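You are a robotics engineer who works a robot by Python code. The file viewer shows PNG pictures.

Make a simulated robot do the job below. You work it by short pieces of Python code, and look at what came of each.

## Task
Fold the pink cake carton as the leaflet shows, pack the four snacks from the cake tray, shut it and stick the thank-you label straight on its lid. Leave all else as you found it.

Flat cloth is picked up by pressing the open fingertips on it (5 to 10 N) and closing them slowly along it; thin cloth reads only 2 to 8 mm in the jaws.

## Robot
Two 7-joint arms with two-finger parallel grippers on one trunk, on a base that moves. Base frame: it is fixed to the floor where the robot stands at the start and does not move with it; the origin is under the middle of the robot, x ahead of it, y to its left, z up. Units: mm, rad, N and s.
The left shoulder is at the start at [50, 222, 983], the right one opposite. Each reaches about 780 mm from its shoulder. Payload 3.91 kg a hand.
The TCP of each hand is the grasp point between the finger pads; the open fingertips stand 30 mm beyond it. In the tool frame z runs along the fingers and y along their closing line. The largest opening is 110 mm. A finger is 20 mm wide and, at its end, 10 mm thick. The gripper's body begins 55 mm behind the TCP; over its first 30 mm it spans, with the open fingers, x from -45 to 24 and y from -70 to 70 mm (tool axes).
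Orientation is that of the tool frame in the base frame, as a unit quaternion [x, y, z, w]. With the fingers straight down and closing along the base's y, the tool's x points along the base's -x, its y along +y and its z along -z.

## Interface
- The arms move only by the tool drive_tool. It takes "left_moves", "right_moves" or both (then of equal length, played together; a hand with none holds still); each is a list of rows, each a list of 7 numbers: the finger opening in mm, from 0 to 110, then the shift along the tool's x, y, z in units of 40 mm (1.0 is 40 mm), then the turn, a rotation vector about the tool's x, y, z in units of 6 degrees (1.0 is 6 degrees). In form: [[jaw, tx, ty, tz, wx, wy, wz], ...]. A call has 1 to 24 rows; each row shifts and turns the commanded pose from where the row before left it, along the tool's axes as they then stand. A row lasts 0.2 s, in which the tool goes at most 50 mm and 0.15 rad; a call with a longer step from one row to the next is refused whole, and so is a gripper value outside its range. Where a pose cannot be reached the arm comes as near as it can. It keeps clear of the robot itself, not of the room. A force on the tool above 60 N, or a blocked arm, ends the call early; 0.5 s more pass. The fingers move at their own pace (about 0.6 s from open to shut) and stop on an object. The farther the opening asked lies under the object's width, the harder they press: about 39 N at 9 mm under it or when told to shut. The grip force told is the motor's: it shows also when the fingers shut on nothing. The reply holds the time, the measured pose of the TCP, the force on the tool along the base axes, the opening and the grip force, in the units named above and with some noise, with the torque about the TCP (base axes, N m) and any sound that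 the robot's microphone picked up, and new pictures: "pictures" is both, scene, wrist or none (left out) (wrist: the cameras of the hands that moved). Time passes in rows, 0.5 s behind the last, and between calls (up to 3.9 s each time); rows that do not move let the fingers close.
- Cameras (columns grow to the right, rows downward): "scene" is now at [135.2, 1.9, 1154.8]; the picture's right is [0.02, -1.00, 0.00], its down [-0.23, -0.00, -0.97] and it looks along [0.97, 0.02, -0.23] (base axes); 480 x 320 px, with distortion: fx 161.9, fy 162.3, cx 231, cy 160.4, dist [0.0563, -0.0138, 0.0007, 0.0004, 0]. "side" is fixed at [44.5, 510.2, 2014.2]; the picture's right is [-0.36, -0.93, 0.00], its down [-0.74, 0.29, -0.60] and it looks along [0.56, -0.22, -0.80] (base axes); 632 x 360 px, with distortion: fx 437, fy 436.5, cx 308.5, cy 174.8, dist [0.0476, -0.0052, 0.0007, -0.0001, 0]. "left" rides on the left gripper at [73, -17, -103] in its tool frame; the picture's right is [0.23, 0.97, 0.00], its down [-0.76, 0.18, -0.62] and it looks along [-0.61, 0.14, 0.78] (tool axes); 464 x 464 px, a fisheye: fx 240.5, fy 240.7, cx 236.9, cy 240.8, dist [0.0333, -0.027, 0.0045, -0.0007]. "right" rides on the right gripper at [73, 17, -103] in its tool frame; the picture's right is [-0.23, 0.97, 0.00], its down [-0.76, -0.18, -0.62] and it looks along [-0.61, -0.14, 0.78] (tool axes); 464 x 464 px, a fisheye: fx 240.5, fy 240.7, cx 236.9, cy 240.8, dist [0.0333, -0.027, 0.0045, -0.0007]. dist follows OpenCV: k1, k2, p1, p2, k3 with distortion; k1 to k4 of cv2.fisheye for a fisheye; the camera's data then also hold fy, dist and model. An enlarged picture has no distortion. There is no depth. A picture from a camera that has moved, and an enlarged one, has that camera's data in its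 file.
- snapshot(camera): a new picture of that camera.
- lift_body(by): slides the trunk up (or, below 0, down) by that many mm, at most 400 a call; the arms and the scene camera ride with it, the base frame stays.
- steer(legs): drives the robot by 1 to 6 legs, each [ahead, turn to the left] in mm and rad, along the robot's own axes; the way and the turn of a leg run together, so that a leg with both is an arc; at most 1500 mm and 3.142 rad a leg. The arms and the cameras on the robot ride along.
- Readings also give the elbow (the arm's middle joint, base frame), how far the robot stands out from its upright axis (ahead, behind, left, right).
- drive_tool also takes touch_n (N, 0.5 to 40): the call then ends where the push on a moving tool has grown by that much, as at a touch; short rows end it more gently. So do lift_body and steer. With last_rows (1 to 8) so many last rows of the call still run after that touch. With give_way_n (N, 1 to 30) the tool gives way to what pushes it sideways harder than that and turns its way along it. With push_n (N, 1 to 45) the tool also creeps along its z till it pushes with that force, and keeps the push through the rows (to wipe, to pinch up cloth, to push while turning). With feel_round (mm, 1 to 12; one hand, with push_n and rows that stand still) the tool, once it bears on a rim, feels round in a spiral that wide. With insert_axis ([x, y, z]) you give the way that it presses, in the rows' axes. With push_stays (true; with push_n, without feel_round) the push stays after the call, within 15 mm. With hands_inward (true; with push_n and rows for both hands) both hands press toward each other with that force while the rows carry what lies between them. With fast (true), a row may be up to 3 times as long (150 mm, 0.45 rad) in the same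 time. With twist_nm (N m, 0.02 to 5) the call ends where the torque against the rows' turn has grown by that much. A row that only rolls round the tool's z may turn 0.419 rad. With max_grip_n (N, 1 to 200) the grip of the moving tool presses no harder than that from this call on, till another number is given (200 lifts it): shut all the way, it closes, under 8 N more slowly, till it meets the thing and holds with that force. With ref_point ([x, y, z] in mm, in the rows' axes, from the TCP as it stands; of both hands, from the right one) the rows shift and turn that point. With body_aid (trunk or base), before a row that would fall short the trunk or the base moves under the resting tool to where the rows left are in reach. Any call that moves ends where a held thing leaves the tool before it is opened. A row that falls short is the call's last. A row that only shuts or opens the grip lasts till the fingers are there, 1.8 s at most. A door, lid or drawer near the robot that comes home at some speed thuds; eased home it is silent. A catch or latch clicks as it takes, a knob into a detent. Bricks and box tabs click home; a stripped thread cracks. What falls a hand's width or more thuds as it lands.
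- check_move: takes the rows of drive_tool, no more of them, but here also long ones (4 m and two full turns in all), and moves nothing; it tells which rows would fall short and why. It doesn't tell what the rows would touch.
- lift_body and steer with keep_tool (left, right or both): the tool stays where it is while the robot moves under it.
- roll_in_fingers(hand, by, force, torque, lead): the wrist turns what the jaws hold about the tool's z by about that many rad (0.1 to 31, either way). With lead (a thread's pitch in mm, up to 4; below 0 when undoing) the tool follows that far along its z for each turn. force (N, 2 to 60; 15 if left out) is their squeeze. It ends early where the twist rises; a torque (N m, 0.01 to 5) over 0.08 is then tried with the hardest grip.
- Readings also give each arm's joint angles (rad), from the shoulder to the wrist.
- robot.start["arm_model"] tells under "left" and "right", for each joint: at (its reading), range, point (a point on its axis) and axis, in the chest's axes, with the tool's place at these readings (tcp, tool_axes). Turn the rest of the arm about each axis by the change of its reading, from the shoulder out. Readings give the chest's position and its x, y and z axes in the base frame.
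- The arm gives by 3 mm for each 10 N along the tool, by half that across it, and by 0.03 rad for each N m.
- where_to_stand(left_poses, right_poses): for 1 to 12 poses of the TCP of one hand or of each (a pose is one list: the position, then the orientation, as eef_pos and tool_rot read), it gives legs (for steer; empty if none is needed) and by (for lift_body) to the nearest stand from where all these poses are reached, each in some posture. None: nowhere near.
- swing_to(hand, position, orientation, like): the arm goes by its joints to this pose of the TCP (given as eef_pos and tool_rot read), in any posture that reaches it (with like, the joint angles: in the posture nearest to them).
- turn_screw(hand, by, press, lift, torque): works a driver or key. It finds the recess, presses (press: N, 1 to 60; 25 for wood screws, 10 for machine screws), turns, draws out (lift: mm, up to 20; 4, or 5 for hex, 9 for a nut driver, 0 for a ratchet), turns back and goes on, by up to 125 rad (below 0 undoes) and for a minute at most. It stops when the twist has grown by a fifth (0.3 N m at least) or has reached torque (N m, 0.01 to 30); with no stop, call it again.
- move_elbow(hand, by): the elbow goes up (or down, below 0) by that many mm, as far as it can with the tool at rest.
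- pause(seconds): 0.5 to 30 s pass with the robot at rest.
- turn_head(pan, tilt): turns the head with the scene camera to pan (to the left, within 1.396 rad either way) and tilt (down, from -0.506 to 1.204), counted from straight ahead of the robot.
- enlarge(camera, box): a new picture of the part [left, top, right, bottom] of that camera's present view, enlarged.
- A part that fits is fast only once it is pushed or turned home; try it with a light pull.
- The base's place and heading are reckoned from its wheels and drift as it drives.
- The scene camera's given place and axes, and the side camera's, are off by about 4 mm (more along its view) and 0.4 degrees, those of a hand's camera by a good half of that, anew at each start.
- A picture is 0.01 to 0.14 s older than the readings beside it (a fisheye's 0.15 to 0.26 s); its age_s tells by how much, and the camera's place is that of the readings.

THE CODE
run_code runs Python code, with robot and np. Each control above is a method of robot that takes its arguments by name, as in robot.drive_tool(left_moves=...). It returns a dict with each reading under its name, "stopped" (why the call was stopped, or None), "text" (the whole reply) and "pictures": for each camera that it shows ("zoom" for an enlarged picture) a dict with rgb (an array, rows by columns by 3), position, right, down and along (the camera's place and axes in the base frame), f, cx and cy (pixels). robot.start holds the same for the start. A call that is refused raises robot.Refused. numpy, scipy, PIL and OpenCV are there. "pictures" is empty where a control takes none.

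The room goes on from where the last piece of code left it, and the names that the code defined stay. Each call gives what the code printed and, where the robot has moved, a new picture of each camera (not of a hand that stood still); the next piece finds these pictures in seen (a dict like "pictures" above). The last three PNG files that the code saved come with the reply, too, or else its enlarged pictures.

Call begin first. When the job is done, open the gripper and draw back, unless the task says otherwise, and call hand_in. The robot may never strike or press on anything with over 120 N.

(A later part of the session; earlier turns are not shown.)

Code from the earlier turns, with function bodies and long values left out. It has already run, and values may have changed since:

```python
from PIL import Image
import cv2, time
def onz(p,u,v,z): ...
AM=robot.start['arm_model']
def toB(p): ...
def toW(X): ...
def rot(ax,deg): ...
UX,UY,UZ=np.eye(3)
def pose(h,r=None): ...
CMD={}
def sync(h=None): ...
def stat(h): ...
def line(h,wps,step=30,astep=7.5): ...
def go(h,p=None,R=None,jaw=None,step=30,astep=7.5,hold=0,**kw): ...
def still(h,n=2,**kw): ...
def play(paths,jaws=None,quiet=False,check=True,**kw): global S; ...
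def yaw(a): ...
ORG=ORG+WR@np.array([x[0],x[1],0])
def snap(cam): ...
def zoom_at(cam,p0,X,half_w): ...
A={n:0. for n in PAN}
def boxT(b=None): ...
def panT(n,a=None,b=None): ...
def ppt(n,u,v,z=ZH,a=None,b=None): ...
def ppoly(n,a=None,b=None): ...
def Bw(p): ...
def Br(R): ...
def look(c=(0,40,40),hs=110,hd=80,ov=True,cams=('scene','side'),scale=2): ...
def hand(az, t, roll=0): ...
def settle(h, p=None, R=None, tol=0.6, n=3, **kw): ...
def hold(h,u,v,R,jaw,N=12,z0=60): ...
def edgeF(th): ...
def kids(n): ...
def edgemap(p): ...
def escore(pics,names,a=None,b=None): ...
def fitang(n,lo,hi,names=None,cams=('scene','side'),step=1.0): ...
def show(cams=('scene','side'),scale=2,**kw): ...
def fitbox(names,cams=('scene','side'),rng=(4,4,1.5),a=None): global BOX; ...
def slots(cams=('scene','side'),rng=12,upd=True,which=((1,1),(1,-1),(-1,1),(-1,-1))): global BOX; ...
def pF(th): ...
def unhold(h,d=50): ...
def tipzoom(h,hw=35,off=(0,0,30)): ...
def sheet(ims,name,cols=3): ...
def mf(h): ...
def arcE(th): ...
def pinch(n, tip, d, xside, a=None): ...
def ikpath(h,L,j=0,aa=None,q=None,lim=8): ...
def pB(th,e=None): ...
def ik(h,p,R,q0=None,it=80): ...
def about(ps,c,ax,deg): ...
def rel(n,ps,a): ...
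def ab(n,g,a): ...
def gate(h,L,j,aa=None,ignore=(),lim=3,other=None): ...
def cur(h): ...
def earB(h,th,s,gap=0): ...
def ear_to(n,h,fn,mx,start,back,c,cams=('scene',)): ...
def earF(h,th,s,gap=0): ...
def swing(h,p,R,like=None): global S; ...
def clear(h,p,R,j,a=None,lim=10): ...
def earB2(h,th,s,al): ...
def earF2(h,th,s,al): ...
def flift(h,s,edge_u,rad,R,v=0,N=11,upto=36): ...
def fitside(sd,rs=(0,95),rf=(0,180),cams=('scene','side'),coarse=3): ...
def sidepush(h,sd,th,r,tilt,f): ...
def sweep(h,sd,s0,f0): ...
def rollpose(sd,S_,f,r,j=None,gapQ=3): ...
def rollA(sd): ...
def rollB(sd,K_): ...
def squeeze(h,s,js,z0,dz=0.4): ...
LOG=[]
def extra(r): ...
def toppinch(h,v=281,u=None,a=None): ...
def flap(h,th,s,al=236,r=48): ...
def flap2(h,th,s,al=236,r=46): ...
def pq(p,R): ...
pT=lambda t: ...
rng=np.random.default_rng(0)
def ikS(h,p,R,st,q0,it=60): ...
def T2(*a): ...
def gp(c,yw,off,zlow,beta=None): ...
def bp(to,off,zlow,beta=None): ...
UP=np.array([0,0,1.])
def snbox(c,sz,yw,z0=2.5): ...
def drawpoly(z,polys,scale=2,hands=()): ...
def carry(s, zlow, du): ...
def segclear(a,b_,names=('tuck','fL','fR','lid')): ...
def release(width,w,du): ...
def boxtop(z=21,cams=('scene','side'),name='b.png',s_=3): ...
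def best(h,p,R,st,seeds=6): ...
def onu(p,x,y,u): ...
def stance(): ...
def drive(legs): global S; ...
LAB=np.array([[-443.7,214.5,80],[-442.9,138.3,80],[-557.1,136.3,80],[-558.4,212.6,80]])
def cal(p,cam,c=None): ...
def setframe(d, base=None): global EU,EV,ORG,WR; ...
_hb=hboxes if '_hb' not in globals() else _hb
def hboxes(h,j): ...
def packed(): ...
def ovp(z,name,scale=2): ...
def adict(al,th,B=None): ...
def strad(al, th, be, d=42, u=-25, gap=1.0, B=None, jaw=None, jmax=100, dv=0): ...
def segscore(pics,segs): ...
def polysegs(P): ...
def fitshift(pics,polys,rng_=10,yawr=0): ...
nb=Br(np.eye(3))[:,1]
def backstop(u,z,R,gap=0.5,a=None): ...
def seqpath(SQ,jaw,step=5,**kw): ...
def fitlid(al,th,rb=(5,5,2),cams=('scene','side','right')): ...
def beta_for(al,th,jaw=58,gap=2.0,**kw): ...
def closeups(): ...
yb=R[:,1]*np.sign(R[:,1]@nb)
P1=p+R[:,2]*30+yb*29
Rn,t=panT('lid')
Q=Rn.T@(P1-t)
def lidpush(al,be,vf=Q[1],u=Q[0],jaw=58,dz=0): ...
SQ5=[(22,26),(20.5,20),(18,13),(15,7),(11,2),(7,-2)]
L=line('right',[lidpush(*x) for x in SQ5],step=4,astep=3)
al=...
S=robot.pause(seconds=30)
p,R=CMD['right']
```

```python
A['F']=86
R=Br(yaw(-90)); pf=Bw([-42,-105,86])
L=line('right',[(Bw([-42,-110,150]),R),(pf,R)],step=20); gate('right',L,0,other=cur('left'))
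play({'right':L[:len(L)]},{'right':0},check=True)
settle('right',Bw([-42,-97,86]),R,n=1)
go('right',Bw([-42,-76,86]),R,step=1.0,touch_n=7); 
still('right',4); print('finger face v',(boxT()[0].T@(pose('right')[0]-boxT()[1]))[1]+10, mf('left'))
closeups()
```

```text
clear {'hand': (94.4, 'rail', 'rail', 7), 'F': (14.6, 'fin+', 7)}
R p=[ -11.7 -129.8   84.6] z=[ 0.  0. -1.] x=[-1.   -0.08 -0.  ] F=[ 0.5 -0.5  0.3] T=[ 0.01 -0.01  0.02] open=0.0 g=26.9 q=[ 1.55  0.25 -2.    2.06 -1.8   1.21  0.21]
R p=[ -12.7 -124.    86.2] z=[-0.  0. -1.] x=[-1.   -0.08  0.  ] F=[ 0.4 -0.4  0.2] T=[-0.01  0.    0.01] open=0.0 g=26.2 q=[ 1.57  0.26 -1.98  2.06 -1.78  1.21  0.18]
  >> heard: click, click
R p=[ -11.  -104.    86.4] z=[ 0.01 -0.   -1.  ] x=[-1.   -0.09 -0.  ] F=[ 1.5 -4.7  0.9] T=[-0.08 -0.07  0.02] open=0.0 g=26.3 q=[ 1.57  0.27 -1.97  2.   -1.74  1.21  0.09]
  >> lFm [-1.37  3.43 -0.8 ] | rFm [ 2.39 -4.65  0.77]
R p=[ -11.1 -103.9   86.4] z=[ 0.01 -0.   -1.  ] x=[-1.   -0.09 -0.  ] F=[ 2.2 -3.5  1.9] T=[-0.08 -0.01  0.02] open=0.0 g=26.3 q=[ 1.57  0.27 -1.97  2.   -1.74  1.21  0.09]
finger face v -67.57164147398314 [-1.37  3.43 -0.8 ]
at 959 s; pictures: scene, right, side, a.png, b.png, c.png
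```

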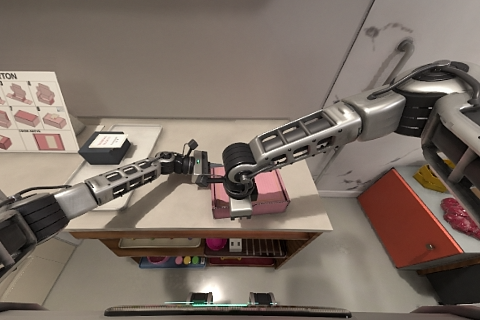

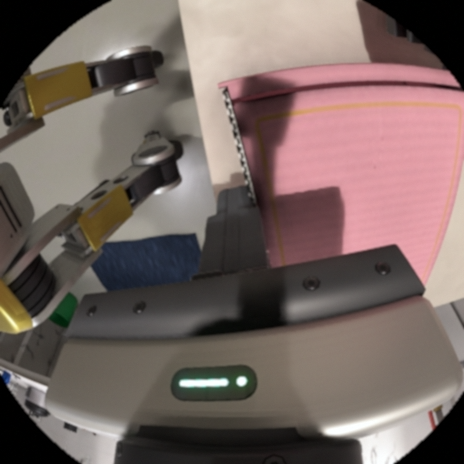

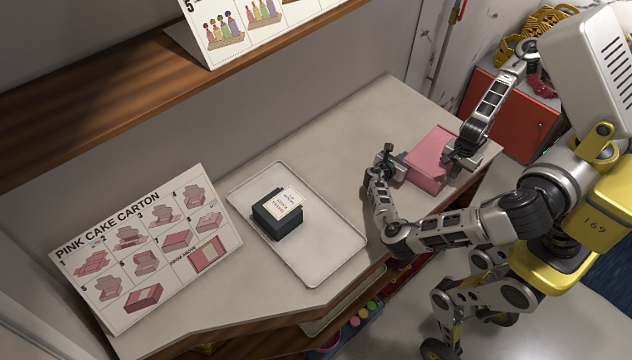

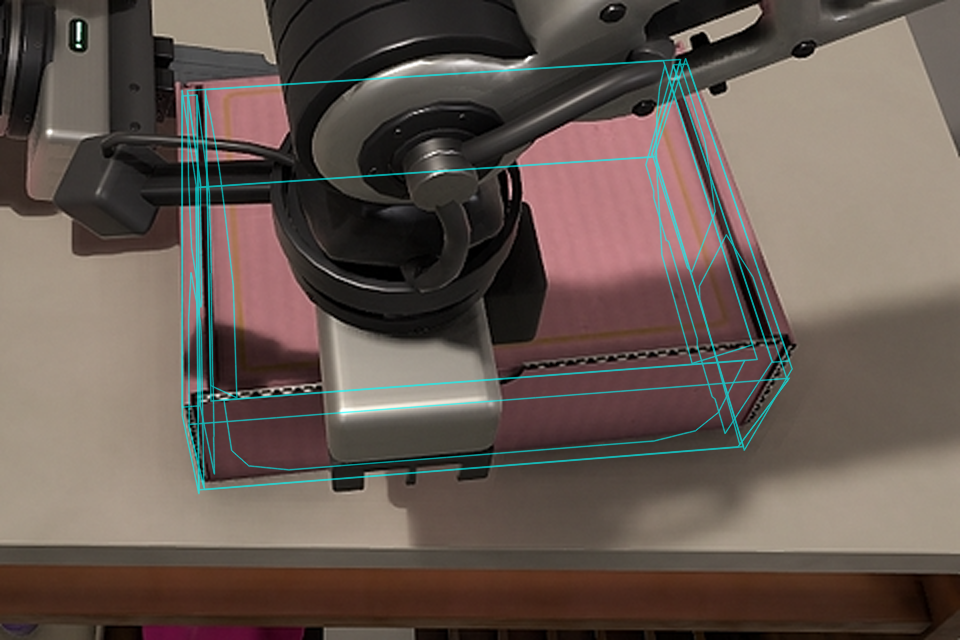

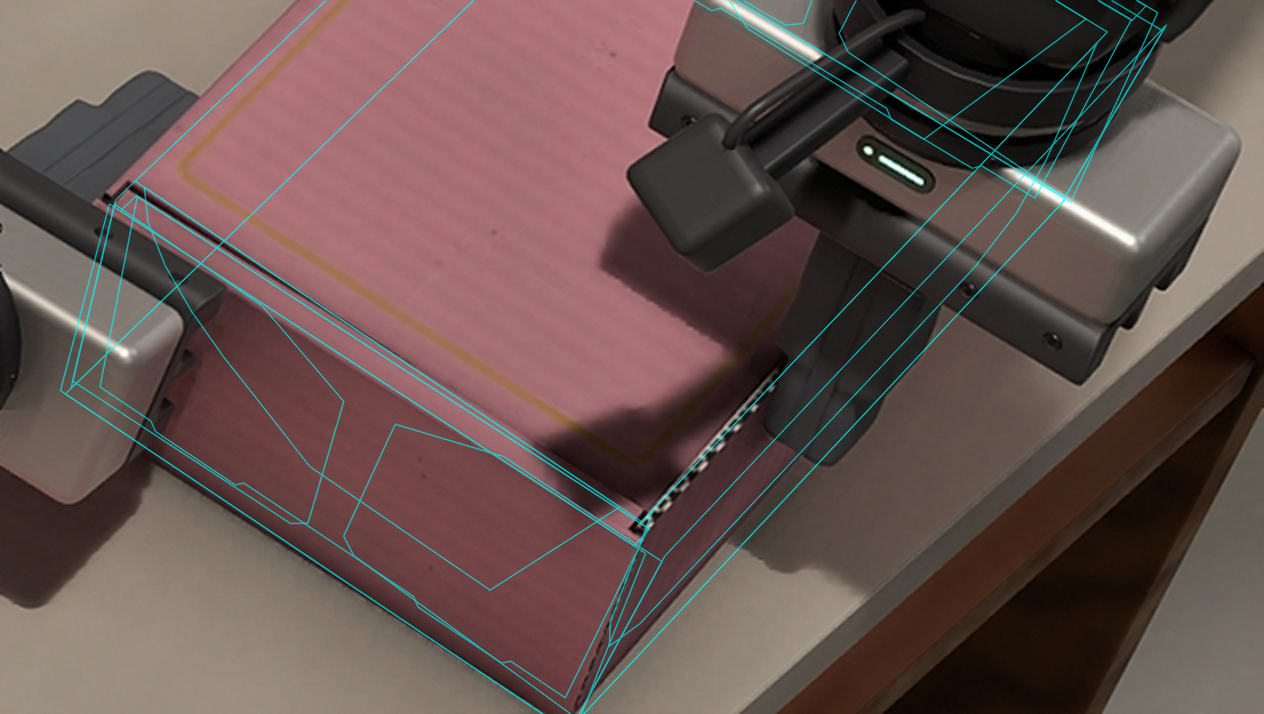

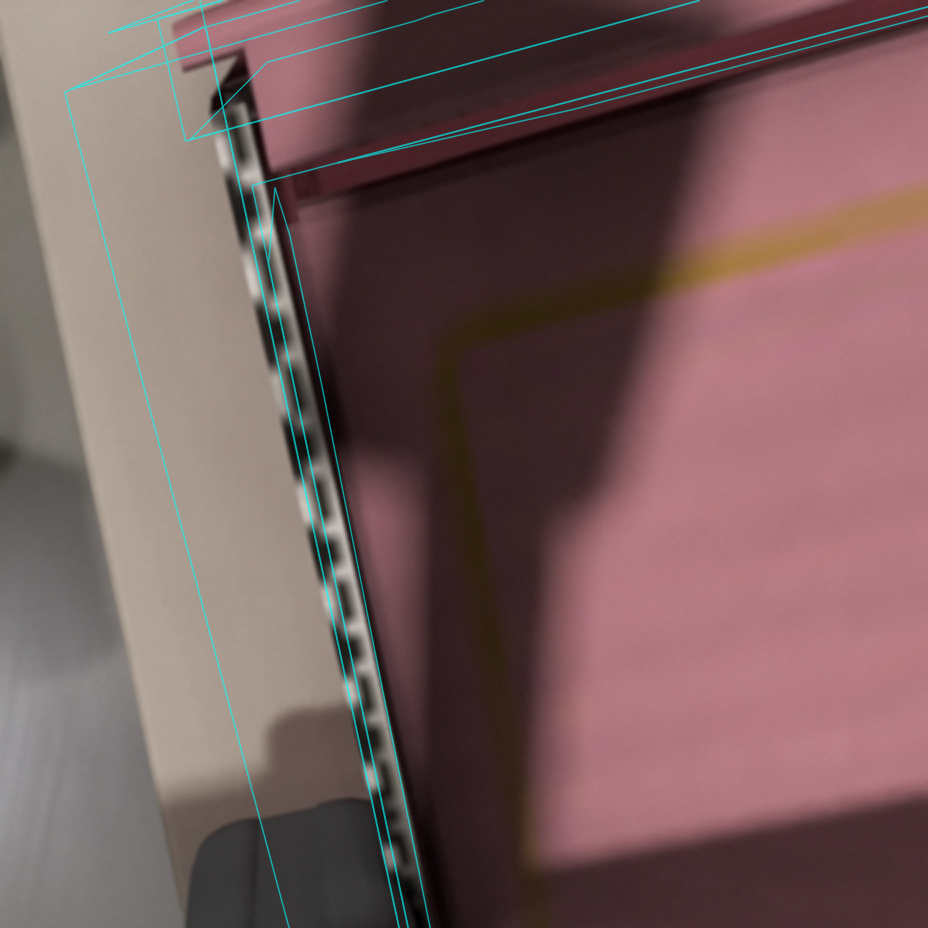

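```python
print([ (l.split('\n')[0],[x for x in l.split('\n') if 'heard' in x]) for l in LOG if 'heard' in l])
S=robot.pause(seconds=30); extra(S)
p,R=CMD['right']
go('right',p-nb*14,R,step=1.5,hold=2)
go('right',p-nb*20+UP*75,R,quiet=True); go('right',Bw([150,-40,200]),Br(yaw(-90)))
A['F']=89; A['B']=89; BOX=np.array([23.0,-18.5,6.2]); A.update(adict(-1.3,88))
look((20,-15,50),62,55)
fitbox(['F','SR','SL','TR','TL','lid'],rng=(3,3,1.5)); show()
```

```text
[('time: 547.8', ['heard: click, click']), ('time: 594.5', ['heard: click, click']), ('time: 596.3', ['heard: click, click']), ('time: 958.1', ['heard: click, click'])]
  >> lFm [-1.46  3.56 -0.5 ] | rFm [ 1.05 -4.29  0.51]
  >> lFm [-0.08  0.37 -0.49] | rFm [ 0.16 -0.07  0.17]
R p=[ -10.4 -115.5   86.4] z=[-0.  0. -1.] x=[-1.   -0.09  0.  ] F=[-0.   0.4 -0.4] T=[ 0.    0.   -0.04] open=0.0 g=26.2 q=[ 1.57  0.27 -1.98  2.04 -1.77  1.21  0.14]
R p=[177.3 -49.5 200.1] z=[-0.   -0.01 -1.  ] x=[-1.   -0.09  0.  ] F=[-0.5 -0.8 -0.8] T=[0.02 0.02 0.03] open=0.0 g=26.1 q=[ 1.84  0.97 -1.88  2.13 -1.48  1.42 -0.53]
BOX [ 24.69 -18.5    6.58] 0.575
at 994 s; pictures: scene, right, side, a.png, b.png
```

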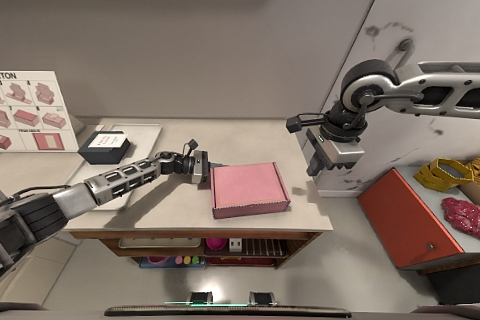

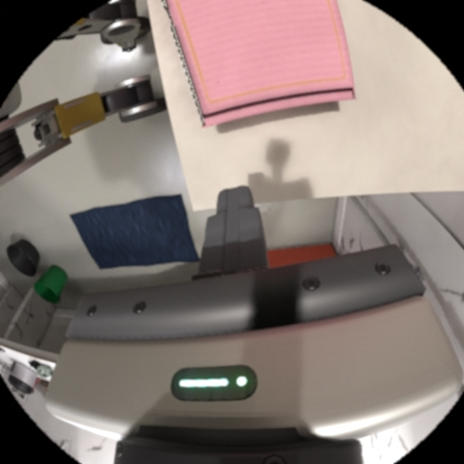

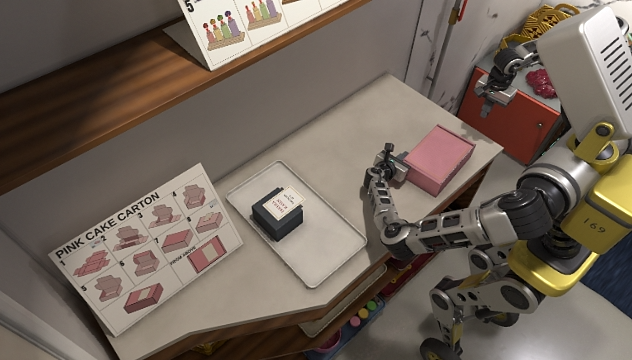

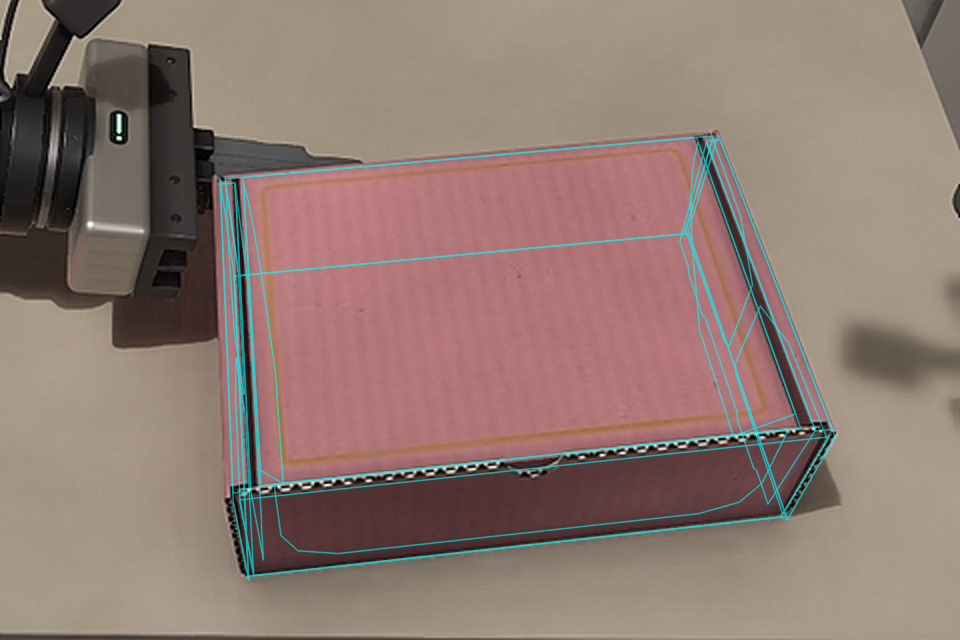

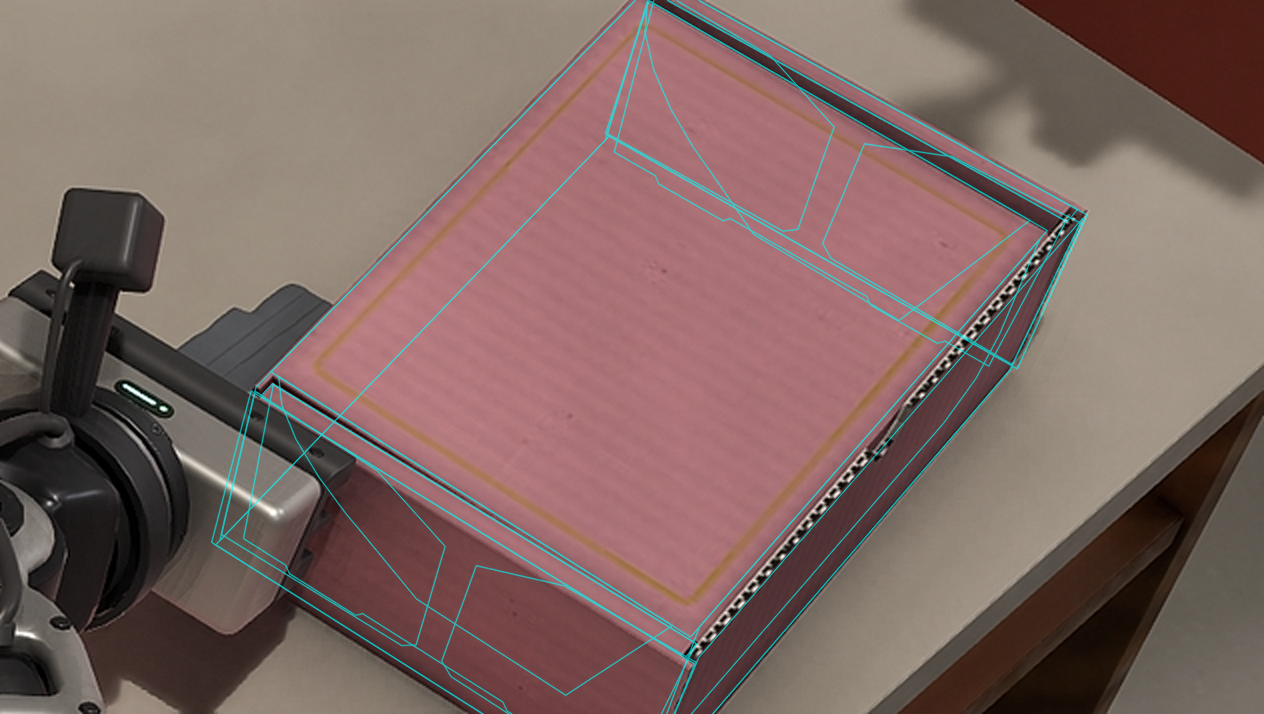

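```python
sync(); nb=Br(np.eye(3))[:,1]
p,R=CMD['left']
w=[(p+nb*15,R),(p+nb*20-R[:,2]*95,R),([-215,20,190],Br(hand(-80,45,0)))]
L=line('left',w,step=20); play({'left':L})
up2=lambda z,k=2: cv2.resize(z['rgb'],None,fx=k,fy=k,interpolation=cv2.INTER_CUBIC)
zl=zoom_at('left',snap('left'),toB(Bw([-90,0,50])),85); zr=zoom_at('right',snap('right'),toB(Bw([100,0,70])),95)
Image.fromarray(np.hstack([up2(zl,1.6),up2(zr,1.6)])).save('a.png')
Image.fromarray(up2(zoom_at('scene',snap('scene'),toB(Bw([0,-10,50])),52),2.6)).save('b.png')
Image.fromarray(up2(zoom_at('side',snap('side'),toB(Bw([0,0,45])),62),2)).save('c.png')
```

```text
L p=[-215.4   19.4  189.6] z=[ 0.68  0.2  -0.7 ] x=[0.67 0.2  0.71] F=[ 0.5 -0.5 -0.1] T=[ 0.    0.01 -0.01] open=0.0 g=30.1 q=[ 1.21  1.21 -1.37  1.95 -1.22  0.85 -0.76]
at 998 s; pictures: scene, left, side, a.png, b.png, c.png
```

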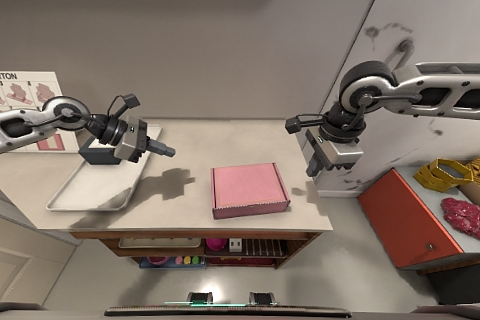

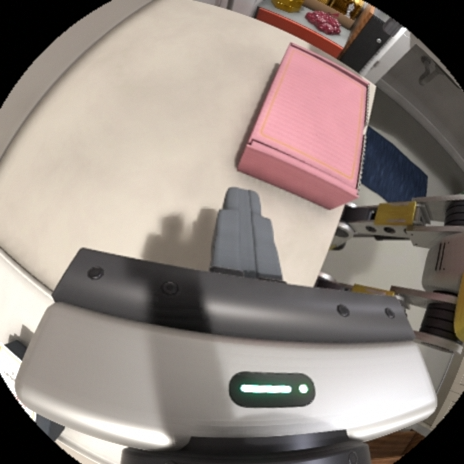

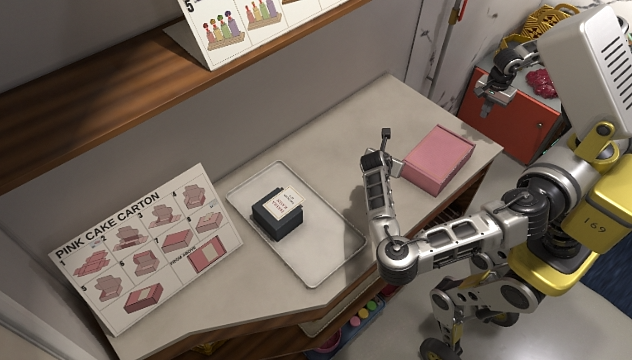

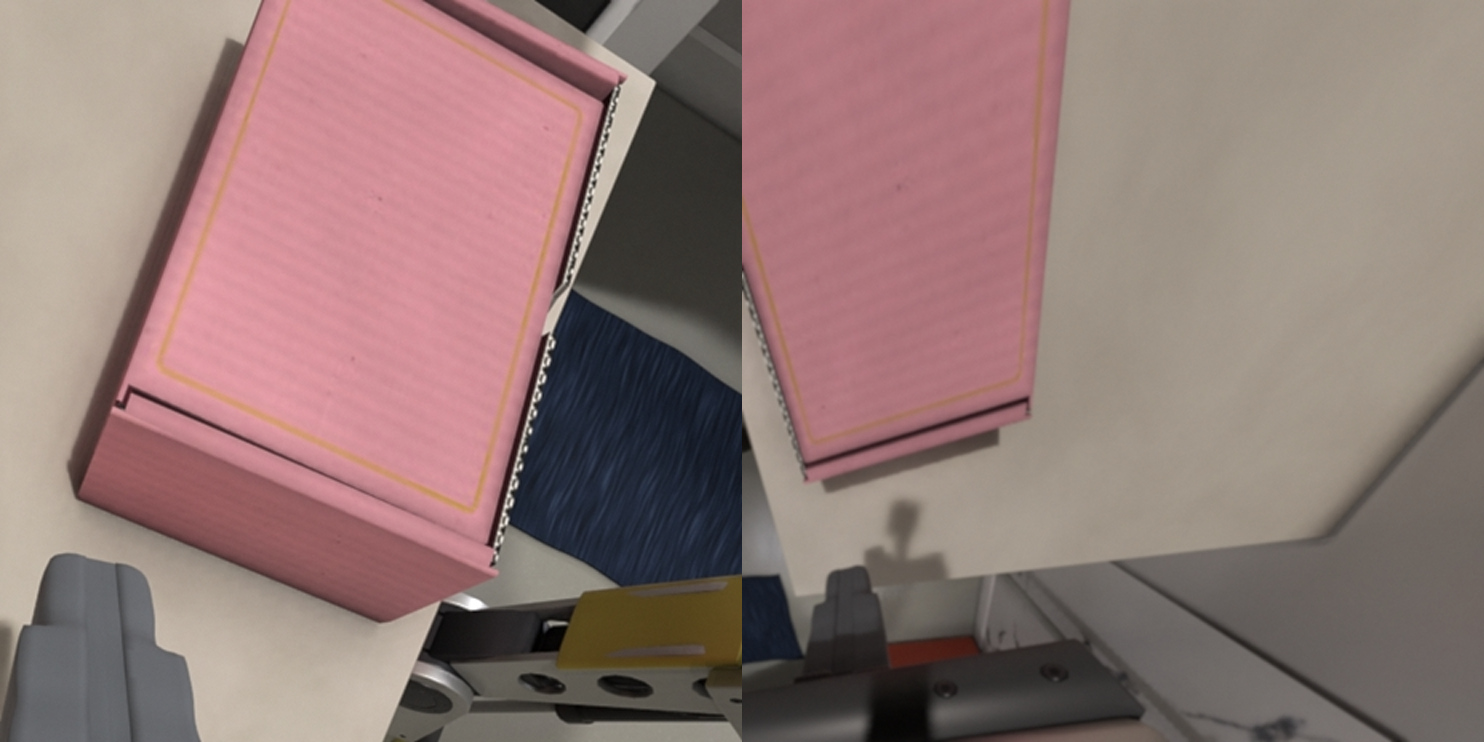

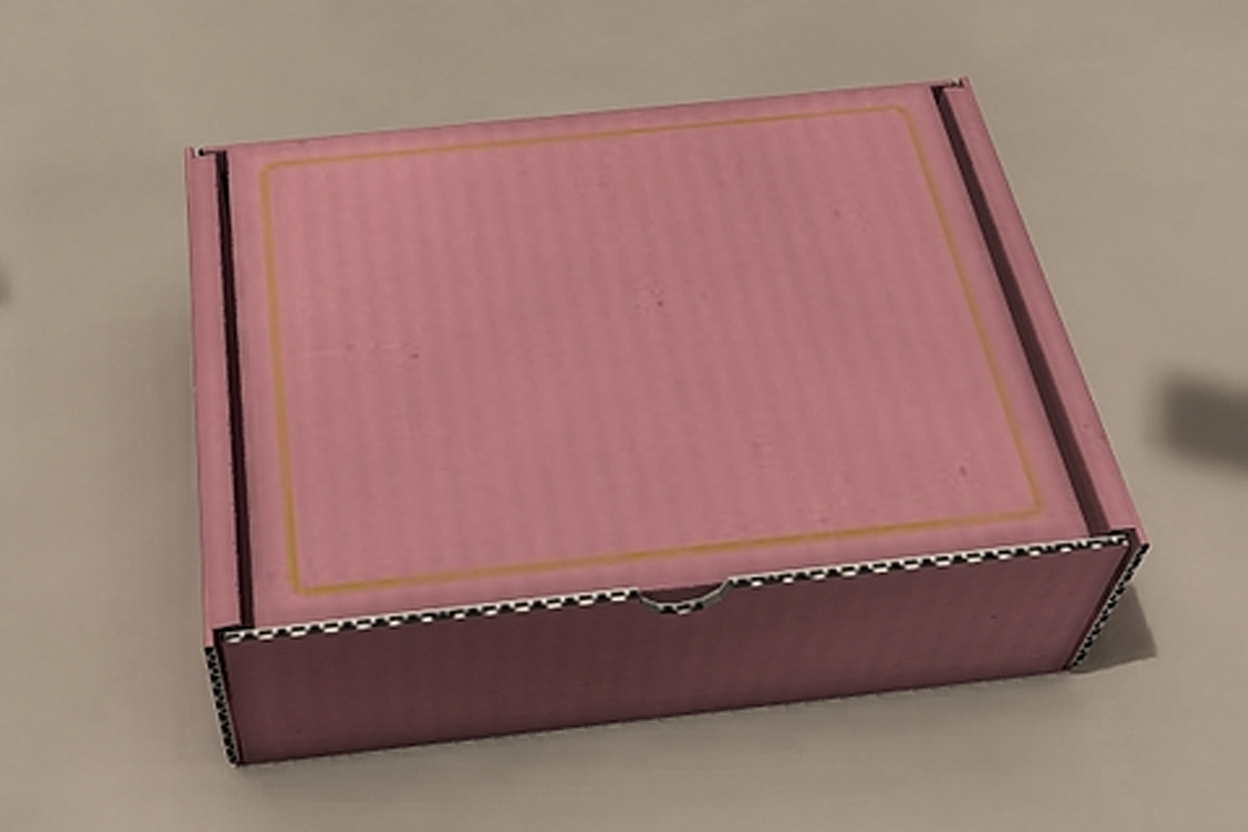

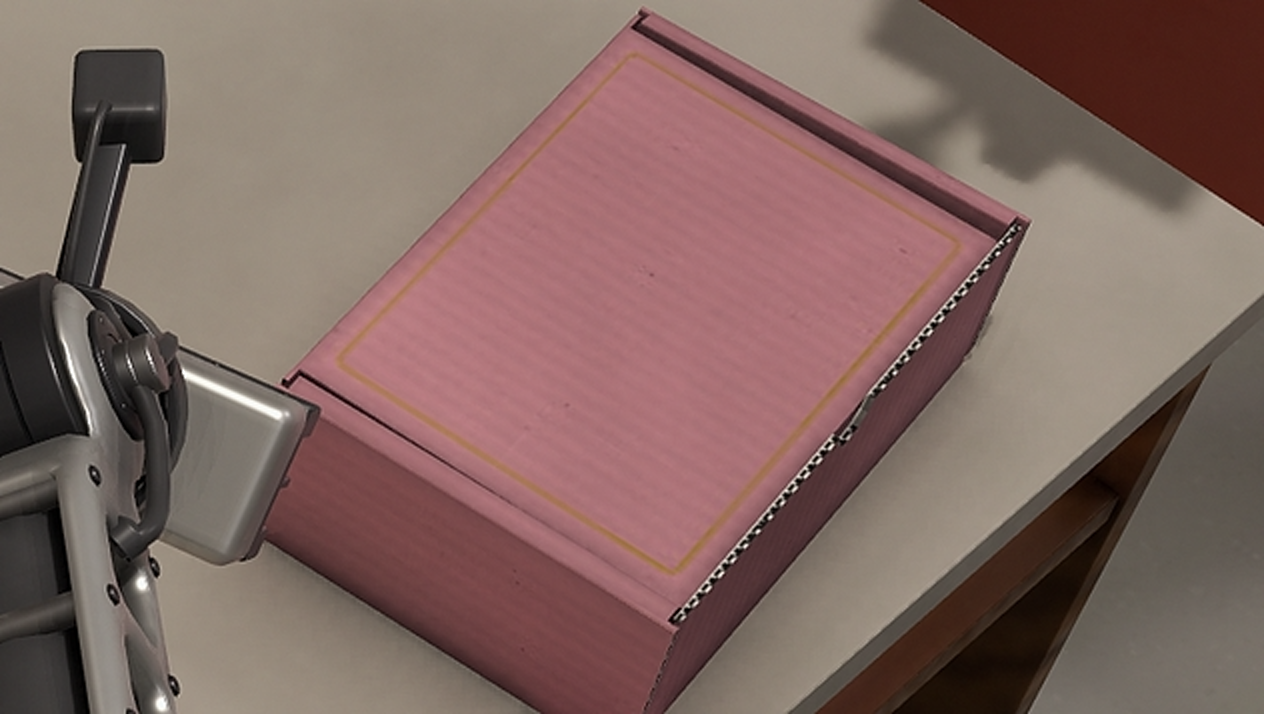

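```python
def marg(h,q):
    lo,hi=np.array(AM[h]['range']).T; lo=lo.copy(); lo[3]=0.3; return round(float(min(np.min(q-lo),np.min(hi-q))),2)
def ikopt(h,p,R,st,seeds=10):
    out=[]; lo,hi=np.array(AM[h]['range']).T
    for i in range(seeds):
        q0=np.array([1.3,0.7,-1.4,1.4,0,1.2,0])+rng.normal(size=7)*[0.6,0.4,0.7,0.3,2,0.5,1.5]
        q,e,el,wr=ikS(h,np.array(p,float),R,st,np.clip(q0,lo+.1,hi-.1),40)
        if e<0.01 and el[2]>90: out.append((marg(h,q),q.round(2),el.round(0)))
    return max(out,key=lambda t:t[0]) if out else None
LC=LAB.mean(0); LY=0.9
def labpick(az,roll,depth=19):
    R=rot(UZ,LY)@hand(az,0,roll); tip=LC+rot(UZ,LY)@[57.3-depth,0,0]
    return tip-R[:,2]*30,R
def labplace(pk,tilt=10,h=1.0):
    # label frame: x toward its foot. Returns the hand pose with the label's head edge h above the lid
    Rl=rot(UZ,LY); rel_p=Rl.T@(pk[0]-LC); rel_R=Rl.T@pk[1]
    Rt=boxT()[0]@rot(np.array([1.,0,0]),-tilt)@rot(UZ,-90)
    head=Bw([19.7,59,75.3+h]); c=head+Rt[:,0]*57.3
    return c+Rt@rel_p,Rt@rel_R
u0,v0,_=stance()
for az in (90,75,60):
    for roll in (90,-90):
        pk=labpick(az,roll); pl=labplace(pk)
        print(az,roll)
        for cz in (300,230): print('   pick',cz,ikopt('left',*pk,(u0,v0,0,cz)))
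        for st in ((u0,-560,0,280),(u0,-640,0,280)): print('   place',st[1:],ikopt('left',*pl,st))
```

```text
90 90
   pick 300 None
   pick 230 (0.2, array([ 1.02, -0.2 ,  0.56,  0.69,  1.  ,  1.41, -0.02]), array([-202., -107.,   90.]))
   place (-560, 0, 280) (0.27, array([ 0.87, -0.07, -1.43,  1.62,  2.59,  1.71, -0.16]), array([-212., -283.,   91.]))
   place (-640, 0, 280) (0.29, array([ 0.88, -0.12, -1.26,  1.35,  2.58,  1.44, -0.19]), array([-198., -360.,   98.]))
90 -90
   pick 300 None
   pick 230 (0.15, array([ 1.05, -0.25,  0.74,  0.69, -2.32, -1.36,  0.01]), array([-191., -104.,   99.]))
   place (-560, 0, 280) (0.17, array([ 1.25, -0.08, -1.78,  1.62, -0.11, -1.84,  0.21]), array([-209., -232.,  182.]))
   place (-640, 0, 280) (0.13, array([ 1.65, -0.24, -2.2 ,  1.35, -2.73,  1.5 , -2.54]), array([-165., -305.,  290.]))
75 90
   pick 300 (0.44, array([ 0.72,  0.23, -0.46,  0.99,  2.03,  1.57, -0.02]), array([-309., -160.,   92.]))
   pick 230 (0.17, array([ 1.65,  0.44, -2.32,  1.17, -2.54,  1.84,  0.64]), array([-364.,  -89.,  239.]))
   place (-560, 0, 280) (0.12, array([ 1.9 , -0.27, -2.38,  1.82, -2.74,  1.51,  0.97]), array([-160., -237.,  357.]))
   place (-640, 0, 280) (0.16, array([ 0.9 ,  0.09, -1.3 ,  1.55,  2.71,  1.2 , -0.18]), array([-258., -353.,  100.]))
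75 -90
   pick 300 (0.1, array([ 1.01,  0.46, -1.27,  0.98,  2.77,  1.82, -2.89]), array([-367., -129.,  158.]))
   pick 230 (0.09, array([ 1.71,  0.37, -2.48,  1.17, -2.4 ,  1.79, -2.43]), array([-349.,  -85.,  255.]))
   place (-560, 0, 280) (0.1, array([ 1.93, -0.3 , -2.41,  1.82, -2.71,  1.49, -2.12]), array([-151., -242.,  365.]))
   place (-640, 0, 280) (0.51, array([ 1.25,  0.11, -1.7 ,  1.55, -0.19, -1.31,  0.18]), array([-265., -308.,  184.]))
60 90
   pick 300 (0.5, array([ 0.62,  0.5 , -0.7 ,  1.32,  2.31,  1.51, -0.01]), array([-382., -197.,   91.]))
   pick 230 (0.16, array([ 0.96,  0.72, -1.14,  1.48,  2.7 ,  1.73,  0.05]), array([-434., -168.,  101.]))
   place (-560, 0, 280) (0.12, array([ 0.91,  0.32, -1.44,  1.92,  2.74,  1.13, -0.12]), array([-326., -281.,  104.]))
   place (-640, 0, 280) (0.08, array([ 0.89,  0.25, -1.26,  1.64, -0.34, -0.87,  2.92]), array([-306., -358.,  100.]))
60 -90
   pick 300 (0.39, array([ 0.76,  0.6 , -0.98,  1.32, -0.63, -1.62,  0.11]), array([-406., -182.,  123.]))
   pick 230 (0.13, array([ 1.74,  0.59, -2.38,  1.48, -2.74,  1.74, -2.44]), array([-407., -112.,  259.]))
   place (-560, 0, 280) None
   place (-640, 0, 280) (0.69, array([ 1.15,  0.29, -1.57,  1.64, -0.29, -0.95,  0.09]), array([-316., -324.,  161.]))
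at 998 s; pictures: none, as the robot has not moved
```

```python
for az in (70,62):
    pk=labpick(az,-90,17); pl=labplace(pk); print('az',az)
    q=np.array([0.76,0.6,-0.98,1.32,-0.63,-1.62,0.11])
    stA=(u0,v0,0,300); stB=(u0,-620,0,300)
    path=[('pick',pk,stA),('pre',(pk[0]+[45,-10,0],pk[1]),stA),('out',(pk[0]+[100,-20,30],pk[1]),stA),('swing',(np.array([-280,110,200.]),pk[1]),stA),
          ('mid',(np.array([-200,130,170.]),rot(UZ,-40)@pk[1]),stA),('mid2',(np.array([-120,130,160.]),rot(UZ,-75)@pk[1]),stA),('above',(pl[0]+UP*50,pl[1]),stB),('place',pl,stB),('back',(pl[0]-pl[1][:,2]*45,pl[1]),stB)]
    for nm,(p,R),st in path:
        q,e,el,wr=ikS('left',p,R,st,q); print('  ',nm,p.round(0),round(e,3),marg('left',q),q.round(2),el.round(0),wr.round(0))
    print(clear('left',*pk,14,None,15),clear('left',*pl,0,None,20))
for t in (65,55):
    R=hand(12,t,0); print(t,ikopt('right',Bw([19.7,35,76])-R[:,2]*30,R,stB))
print(toW(S['chest position']))
```

```text
az 70
   pick [-432.  166.   80.] 0.001 0.29 [ 0.83  0.47 -0.96  1.11 -0.65 -1.72  0.11] [-371. -156.  124.] [-252.  104.   80.]
   pre [-387.  156.   80.] 0.0 0.18 [ 0.82  0.4  -0.99  1.16 -0.68 -1.82  0.09] [-353. -153.  117.] [-207.   94.   80.]
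   out [-332.  146.  110.] 0.0 0.08 [ 0.81  0.3  -0.93  1.25 -0.81 -1.93 -0.05] [-325. -147.  110.] [-152.   84.  110.]
   swing [-280.  110.  200.] 0.001 0.09 [ 0.72  0.1  -0.64  1.52 -1.22 -1.92 -0.5 ] [-268. -158.   86.] [-100.   48.  200.]
   mid [-200.  130.  170.] 0.0 0.54 [ 0.53  0.23 -0.76  1.84 -0.94 -1.46 -0.47] [-305. -204.   55.] [-102.  -33.  170.]
   mid2 [-120.  130.  160.] 0.0 0.54 [ 0.51  0.41 -0.83  1.97 -0.59 -0.99 -0.48] [-356. -217.   63.] [-134.  -60.  160.]
   above [ 41. -82. 148.] 0.0 0.43 [ 0.65  0.03 -0.98  1.72 -0.49 -1.08 -0.56] [-243. -381.   69.] [  -3. -264.  179.]
   place [ 41. -82.  98.] 0.0 0.44 [ 0.58  0.04 -1.01  1.64 -0.6  -0.98 -0.45] [-248. -399.   56.] [  -3. -264.  129.]
   back [  31. -125.  105.] 0.0 0.5 [ 0.5   0.09 -1.04  1.82 -0.62 -1.08 -0.49] [-263. -419.   43.] [ -13. -307.  136.]
{'disp': (10.5, 'tip-'), 'label': (4.0, 'tip-'), 'peel': (3.5, 'tip-'), 'table': (10.0, 'rail'), 'tray': (9.5, 'rail')} {'F': (8.7, 'fin-'), 'lid': (10.1, 'tip-'), 'tuck': (11.3, 'fin-')}
az 62
   pick [-434.  162.   80.] 0.001 0.36 [ 0.77  0.57 -0.98  1.28 -0.64 -1.64  0.11] [-399. -176.  122.] [-264.   76.   80.]
   pre [-389.  152.   80.] 0.0 0.26 [ 0.77  0.5  -1.01  1.33 -0.67 -1.75  0.08] [-381. -171.  114.] [-219.   66.   80.]
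   out [-334.  142.  110.] 0.0 0.12 [ 0.81  0.43 -1.04  1.42 -0.71 -1.89 -0.03] [-359. -157.  115.] [-164.   56.  110.]
   swing [-280.  110.  200.] 0.0 0.08 [ 0.73  0.23 -0.76  1.66 -1.05 -1.92 -0.47] [-306. -160.   91.] [-111.   23.  200.]
   mid [-200.  130.  170.] 0.0 0.58 [ 0.58  0.39 -0.85  1.92 -0.77 -1.43 -0.4 ] [-350. -199.   73.] [-126.  -45.  170.]
   mid2 [-120.  130.  160.] 0.0 0.52 [ 0.61  0.56 -0.93  1.99 -0.48 -0.88 -0.37] [-396. -207.   93.] [-160.  -56.  160.]
   above [ 38. -81. 148.] 0.0 0.58 [ 0.75  0.18 -1.07  1.76 -0.32 -0.98 -0.48] [-286. -361.   90.] [ -32. -255.  177.]
   place [ 38. -81.  98.] 0.0 0.58 [ 0.67  0.18 -1.1   1.68 -0.46 -0.87 -0.39] [-287. -380.   73.] [ -32. -255.  127.]
   back [  21. -122.  105.] 0.0 0.64 [ 0.6   0.25 -1.11  1.87 -0.47 -0.97 -0.41] [-309. -399.   63.] [ -49. -296.  134.]
{'disp': (9.2, 'tip-'), 'label': (4.0, 'tip-'), 'peel': (2.2, 'tip-'), 'table': (10.0, 'rail'), 'tray': (9.5, 'rail')} {'F': (8.7, 'fin-'), 'lid': (9.9, 'tip-'), 'tuck': (11.3, 'fin-')}
65 (0.7, array([ 1.49,  0.29, -1.51,  1.13, -1.93,  1.22,  0.67]), array([ 260., -280.,  277.]))
55 (0.37, array([ 1.85,  0.28, -2.19,  1.34, -1.72,  0.72,  1.03]), array([ 259., -288.,  370.]))
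[ -30.14 -414.46  388.8 ]
at 998 s; pictures: none, as the robot has not moved
```

```python
hboxes=_hb
for az in (90,75):
  for roll in (90,-90):
    pk=labpick(az,roll,18); pl=labplace(pk); print(az,roll,'cam',pk[1][:,0].round(1),'y',pk[1][:,1].round(1))
    for st in ((-380,-420,15,300),(-330,-420,25,300)):
        r=ikopt('right',*pk,st,14); print('   pick',st,r)
    for st in ((-60,-620,0,300),(-200,-560,-20,300),(-330,-450,-40,300)):
        print('   place',st,ikopt('right',*pl,st,10))
```

```text
90 90 cam [-0.  1.  0.] y [-0.  0. -1.]
   pick (-380, -420, 15, 300) (0.61, array([ 0.91,  0.51, -0.99,  0.91, -0.47,  1.05, -0.21]), array([-110.,  -69.,  144.]))
   pick (-330, -420, 25, 300) (0.82, array([ 1.13,  0.76, -1.59,  1.12,  0.26,  0.85, -0.58]), array([-63., -13., 202.]))
   place (-60, -620, 0, 300) None
   place (-200, -560, -20, 300) (0.37, array([ 1.59,  0.64, -2.19,  1.93, -0.47, -0.91,  0.6 ]), array([ 265., -411.,  292.]))
   place (-330, -450, -40, 300) (0.68, array([ 0.94,  0.8 , -1.34,  1.83, -0.16, -0.2 , -0.29]), array([ 142., -545.,  173.]))
90 -90 cam [ 0. -1.  0.] y [-0.  0.  1.]
   pick (-380, -420, 15, 300) (0.46, array([ 1.28,  0.55, -1.86,  0.91,  0.41,  1.04,  2.54]), array([-108.,  -36.,  218.]))
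   pick (-330, -420, 25, 300) (0.53, array([ 1.22,  0.76, -1.76,  1.11,  0.42,  0.88,  2.47]), array([-68.,  -6., 218.]))
   place (-60, -620, 0, 300) (0.08, array([ 1.23,  0.7 , -1.76,  1.97, -0.33, -1.21, -2.92]), array([ 338., -345.,  215.]))
   place (-200, -560, -20, 300) (0.28, array([ 1.66,  0.59, -2.29,  1.93, -0.47, -0.95, -2.46]), array([ 258., -401.,  309.]))
   place (-330, -450, -40, 300) (0.68, array([ 0.7 ,  0.73, -1.02,  1.83,  0.56, -0.24,  1.98]), array([ 117., -553.,  129.]))
75 90 cam [0.2 1.  0. ] y [ 0.  0. -1.]
   pick (-380, -420, 15, 300) (0.98, array([ 0.93,  0.7 , -1.27,  1.28,  0.01,  0.56, -0.5 ]), array([-58., -79., 162.]))
   pick (-330, -420, 25, 300) (1.09, array([ 0.65,  0.77, -0.89,  1.42, -0.31,  0.44, -0.32]), array([-34., -66., 129.]))
   place (-60, -620, 0, 300) (0.42, array([ 1.37,  0.47, -1.93,  1.88, -0.14, -1.59,  0.33]), array([ 281., -303.,  239.]))
   place (-200, -560, -20, 300) None
   place (-330, -450, -40, 300) (0.1, array([ 1.27,  0.72, -1.81,  1.94,  2.67,  0.75, -2.91]), array([ 156., -500.,  226.]))
75 -90 cam [-0.2 -1.   0. ] y [0. 0. 1.]
   pick (-380, -420, 15, 300) (0.67, array([ 1.3 ,  0.7 , -1.9 ,  1.28,  0.78,  0.67,  2.17]), array([-67., -47., 229.]))
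   pick (-330, -420, 25, 300) (0.88, array([ 1.15,  0.87, -1.68,  1.42,  0.8 ,  0.53,  2.06]), array([-35., -20., 213.]))
   place (-60, -620, 0, 300) (0.25, array([ 0.71,  0.46, -1.16,  1.88,  2.61,  1.38, -0.25]), array([ 277., -385.,   96.]))
   place (-200, -560, -20, 300) (0.15, array([ 0.68,  0.54, -1.14,  1.94,  2.71,  1.02, -0.33]), array([ 215., -473.,  101.]))
   place (-330, -450, -40, 300) (0.33, array([ 1.61,  0.59, -2.24,  1.94, -0.52, -0.9 , -2.54]), array([ 154., -456.,  298.]))
at 998 s; pictures: none, as the robot has not moved
```

```python
play({'left':line('left',[([-230,-40,280],yaw(70)),([-210,-100,330],yaw(40))]),'right':line('right',[([180,-70,300],yaw(-70)),([160,-90,330],yaw(-60))])},{'left':0,'right':16})
print(S['stands out'],toW(S['left_elbow']).round(0),toW(S['right_elbow']).round(0),toW(S['chest position']).round(0))
u,v,ps=stance(); tu,tv,tp=-350,-425,22
hd=-np.degrees(np.arctan2(tu-u,tv-v)); print(u,v,ps,hd)
drive([(0,hd-ps)])
```

```text
L p=[-210.1 -100.4  331.2] z=[ 0. -0. -1.] x=[ 0.64 -0.77  0.  ] F=[ 0.6 -0.4  0.1] T=[-0.04 -0.    0.05] open=0.0 g=30.7 q=[ 1.78  0.92 -1.29  2.21 -1.18  1.85 -1.07]
R p=[161.2 -90.  330.6] z=[ 0.01  0.01 -1.  ] x=[-0.87 -0.5  -0.01] F=[0.  0.9 0.2] T=[ 0.    0.04 -0.03] open=16.2 g=0.2 q=[ 2.09  0.95 -1.64  2.18 -1.13  1.68 -0.85]
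[386.0, 293.0, 512.0, 512.0] [-476. -169.  433.] [ 424. -205.  479.] [ -30. -416.  387.]
-29.546666329210563 -415.43387745775254 -0.3348795567079108 91.70987681496241
stance [ -30.  -414.6   91.3] None
at 1005 s; pictures: scene, right, left, side
```

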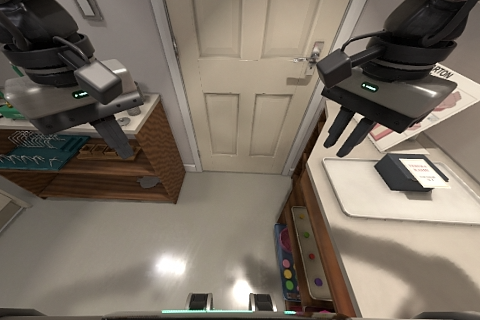

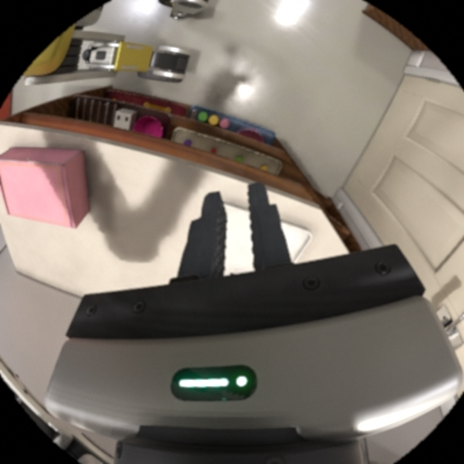

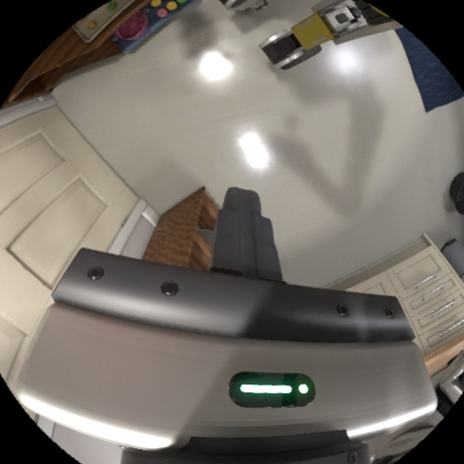

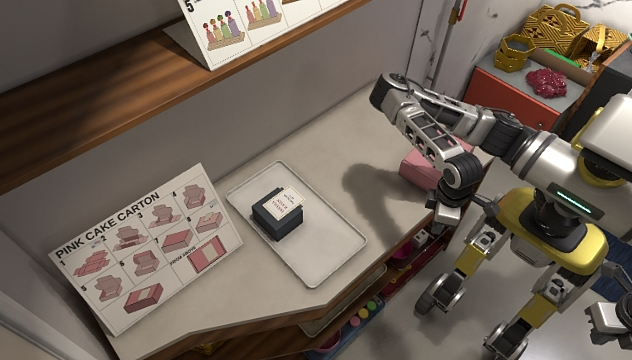

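```python
p0=snap('scene'); print('door',toW(onz(p0,245,172,0)).round(0),'cabinet',toW(onz(p0,178,203,0)).round(0),'leaflet foot',toW(onz(p0,382,152,ORG[2])).round(0))
print(toW(S['right_elbow']).round(0)); stat('right'); stat('left')
if toW(onz(p0,245,172,0))[0]<-1050:
    u,v,ps=stance(); drive([(np.hypot(tu-u,tv-v),0)])
    u,v,ps=stance(); drive([(0,tp-ps)])
    S=robot.turn_head(pan=-0.35,tilt=0.8); sync(); stat('left'); stat('right')
    p0=snap('scene'); zl=zoom_at('scene',p0,toB([-500,175,80]),35); zb_=zoom_at('scene',p0,toB(Bw([0,0,50])),55)
    print('label',fitshift([zl],[LAB],14)); print('box',fitshift([zb_],[ppoly(n) for n in ('F','TL','TR','SL')],12,yawr=1))
```

```text
door [-1142.  -302.  -800.] cabinet [-789. -896. -800.] leaflet foot [-656.  211.    0.]
[-257.   31.  483.]
R p=[-360.2 -233.   329.4] z=[-0.01  0.01 -1.  ] x=[ 0.52 -0.85 -0.01] F=[-0.  -0.1  0.7] T=[-0.01  0.   -0.04] open=16.2 g=0.0 q=[ 2.1   0.94 -1.67  2.18 -1.13  1.67 -0.86]
L p=[-339.  -603.   330.8] z=[ 0. -0. -1.] x=[0.75 0.66 0.  ] F=[-0.   0.2  0. ] T=[ 0.01 -0.   -0.01] open=0.0 g=30.6 q=[ 1.78  0.92 -1.29  2.22 -1.19  1.84 -1.07]
stance [-346.9 -418.2   91.5] None
stance [-347.5 -417.3   21.6] None
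L p=[-632.5 -195.2  330.9] z=[ 0. -0. -1.] x=[ 0.88 -0.47  0.  ] F=[ 0.7 -0.1  0.7] T=[-0.01  0.05 -0.01] open=0.0 g=30.3 q=[ 1.78  0.92 -1.29  2.22 -1.19  1.84 -1.07]
R p=[-293.3  -46.7  329.7] z=[ 0.    0.01 -1.  ] x=[-0.61 -0.79 -0.01] F=[-0.4 -0.4 -0.3] T=[-0.03 -0.01  0.01] open=16.2 g=0.1 q=[ 2.09  0.94 -1.67  2.18 -1.13  1.67 -0.86]
label (array([ 5.08, 11.08,  0.  ]), np.float64(0.988), array([-500.52,  175.43,    0.  ]))
box (array([ 3.33, 10.75, -0.42]), np.float64(0.571), array([ -1.24, -40.27,   0.  ]))
at 1012 s; pictures: scene, right, left, side, 1725_zoom.png, 1726_zoom.png
```

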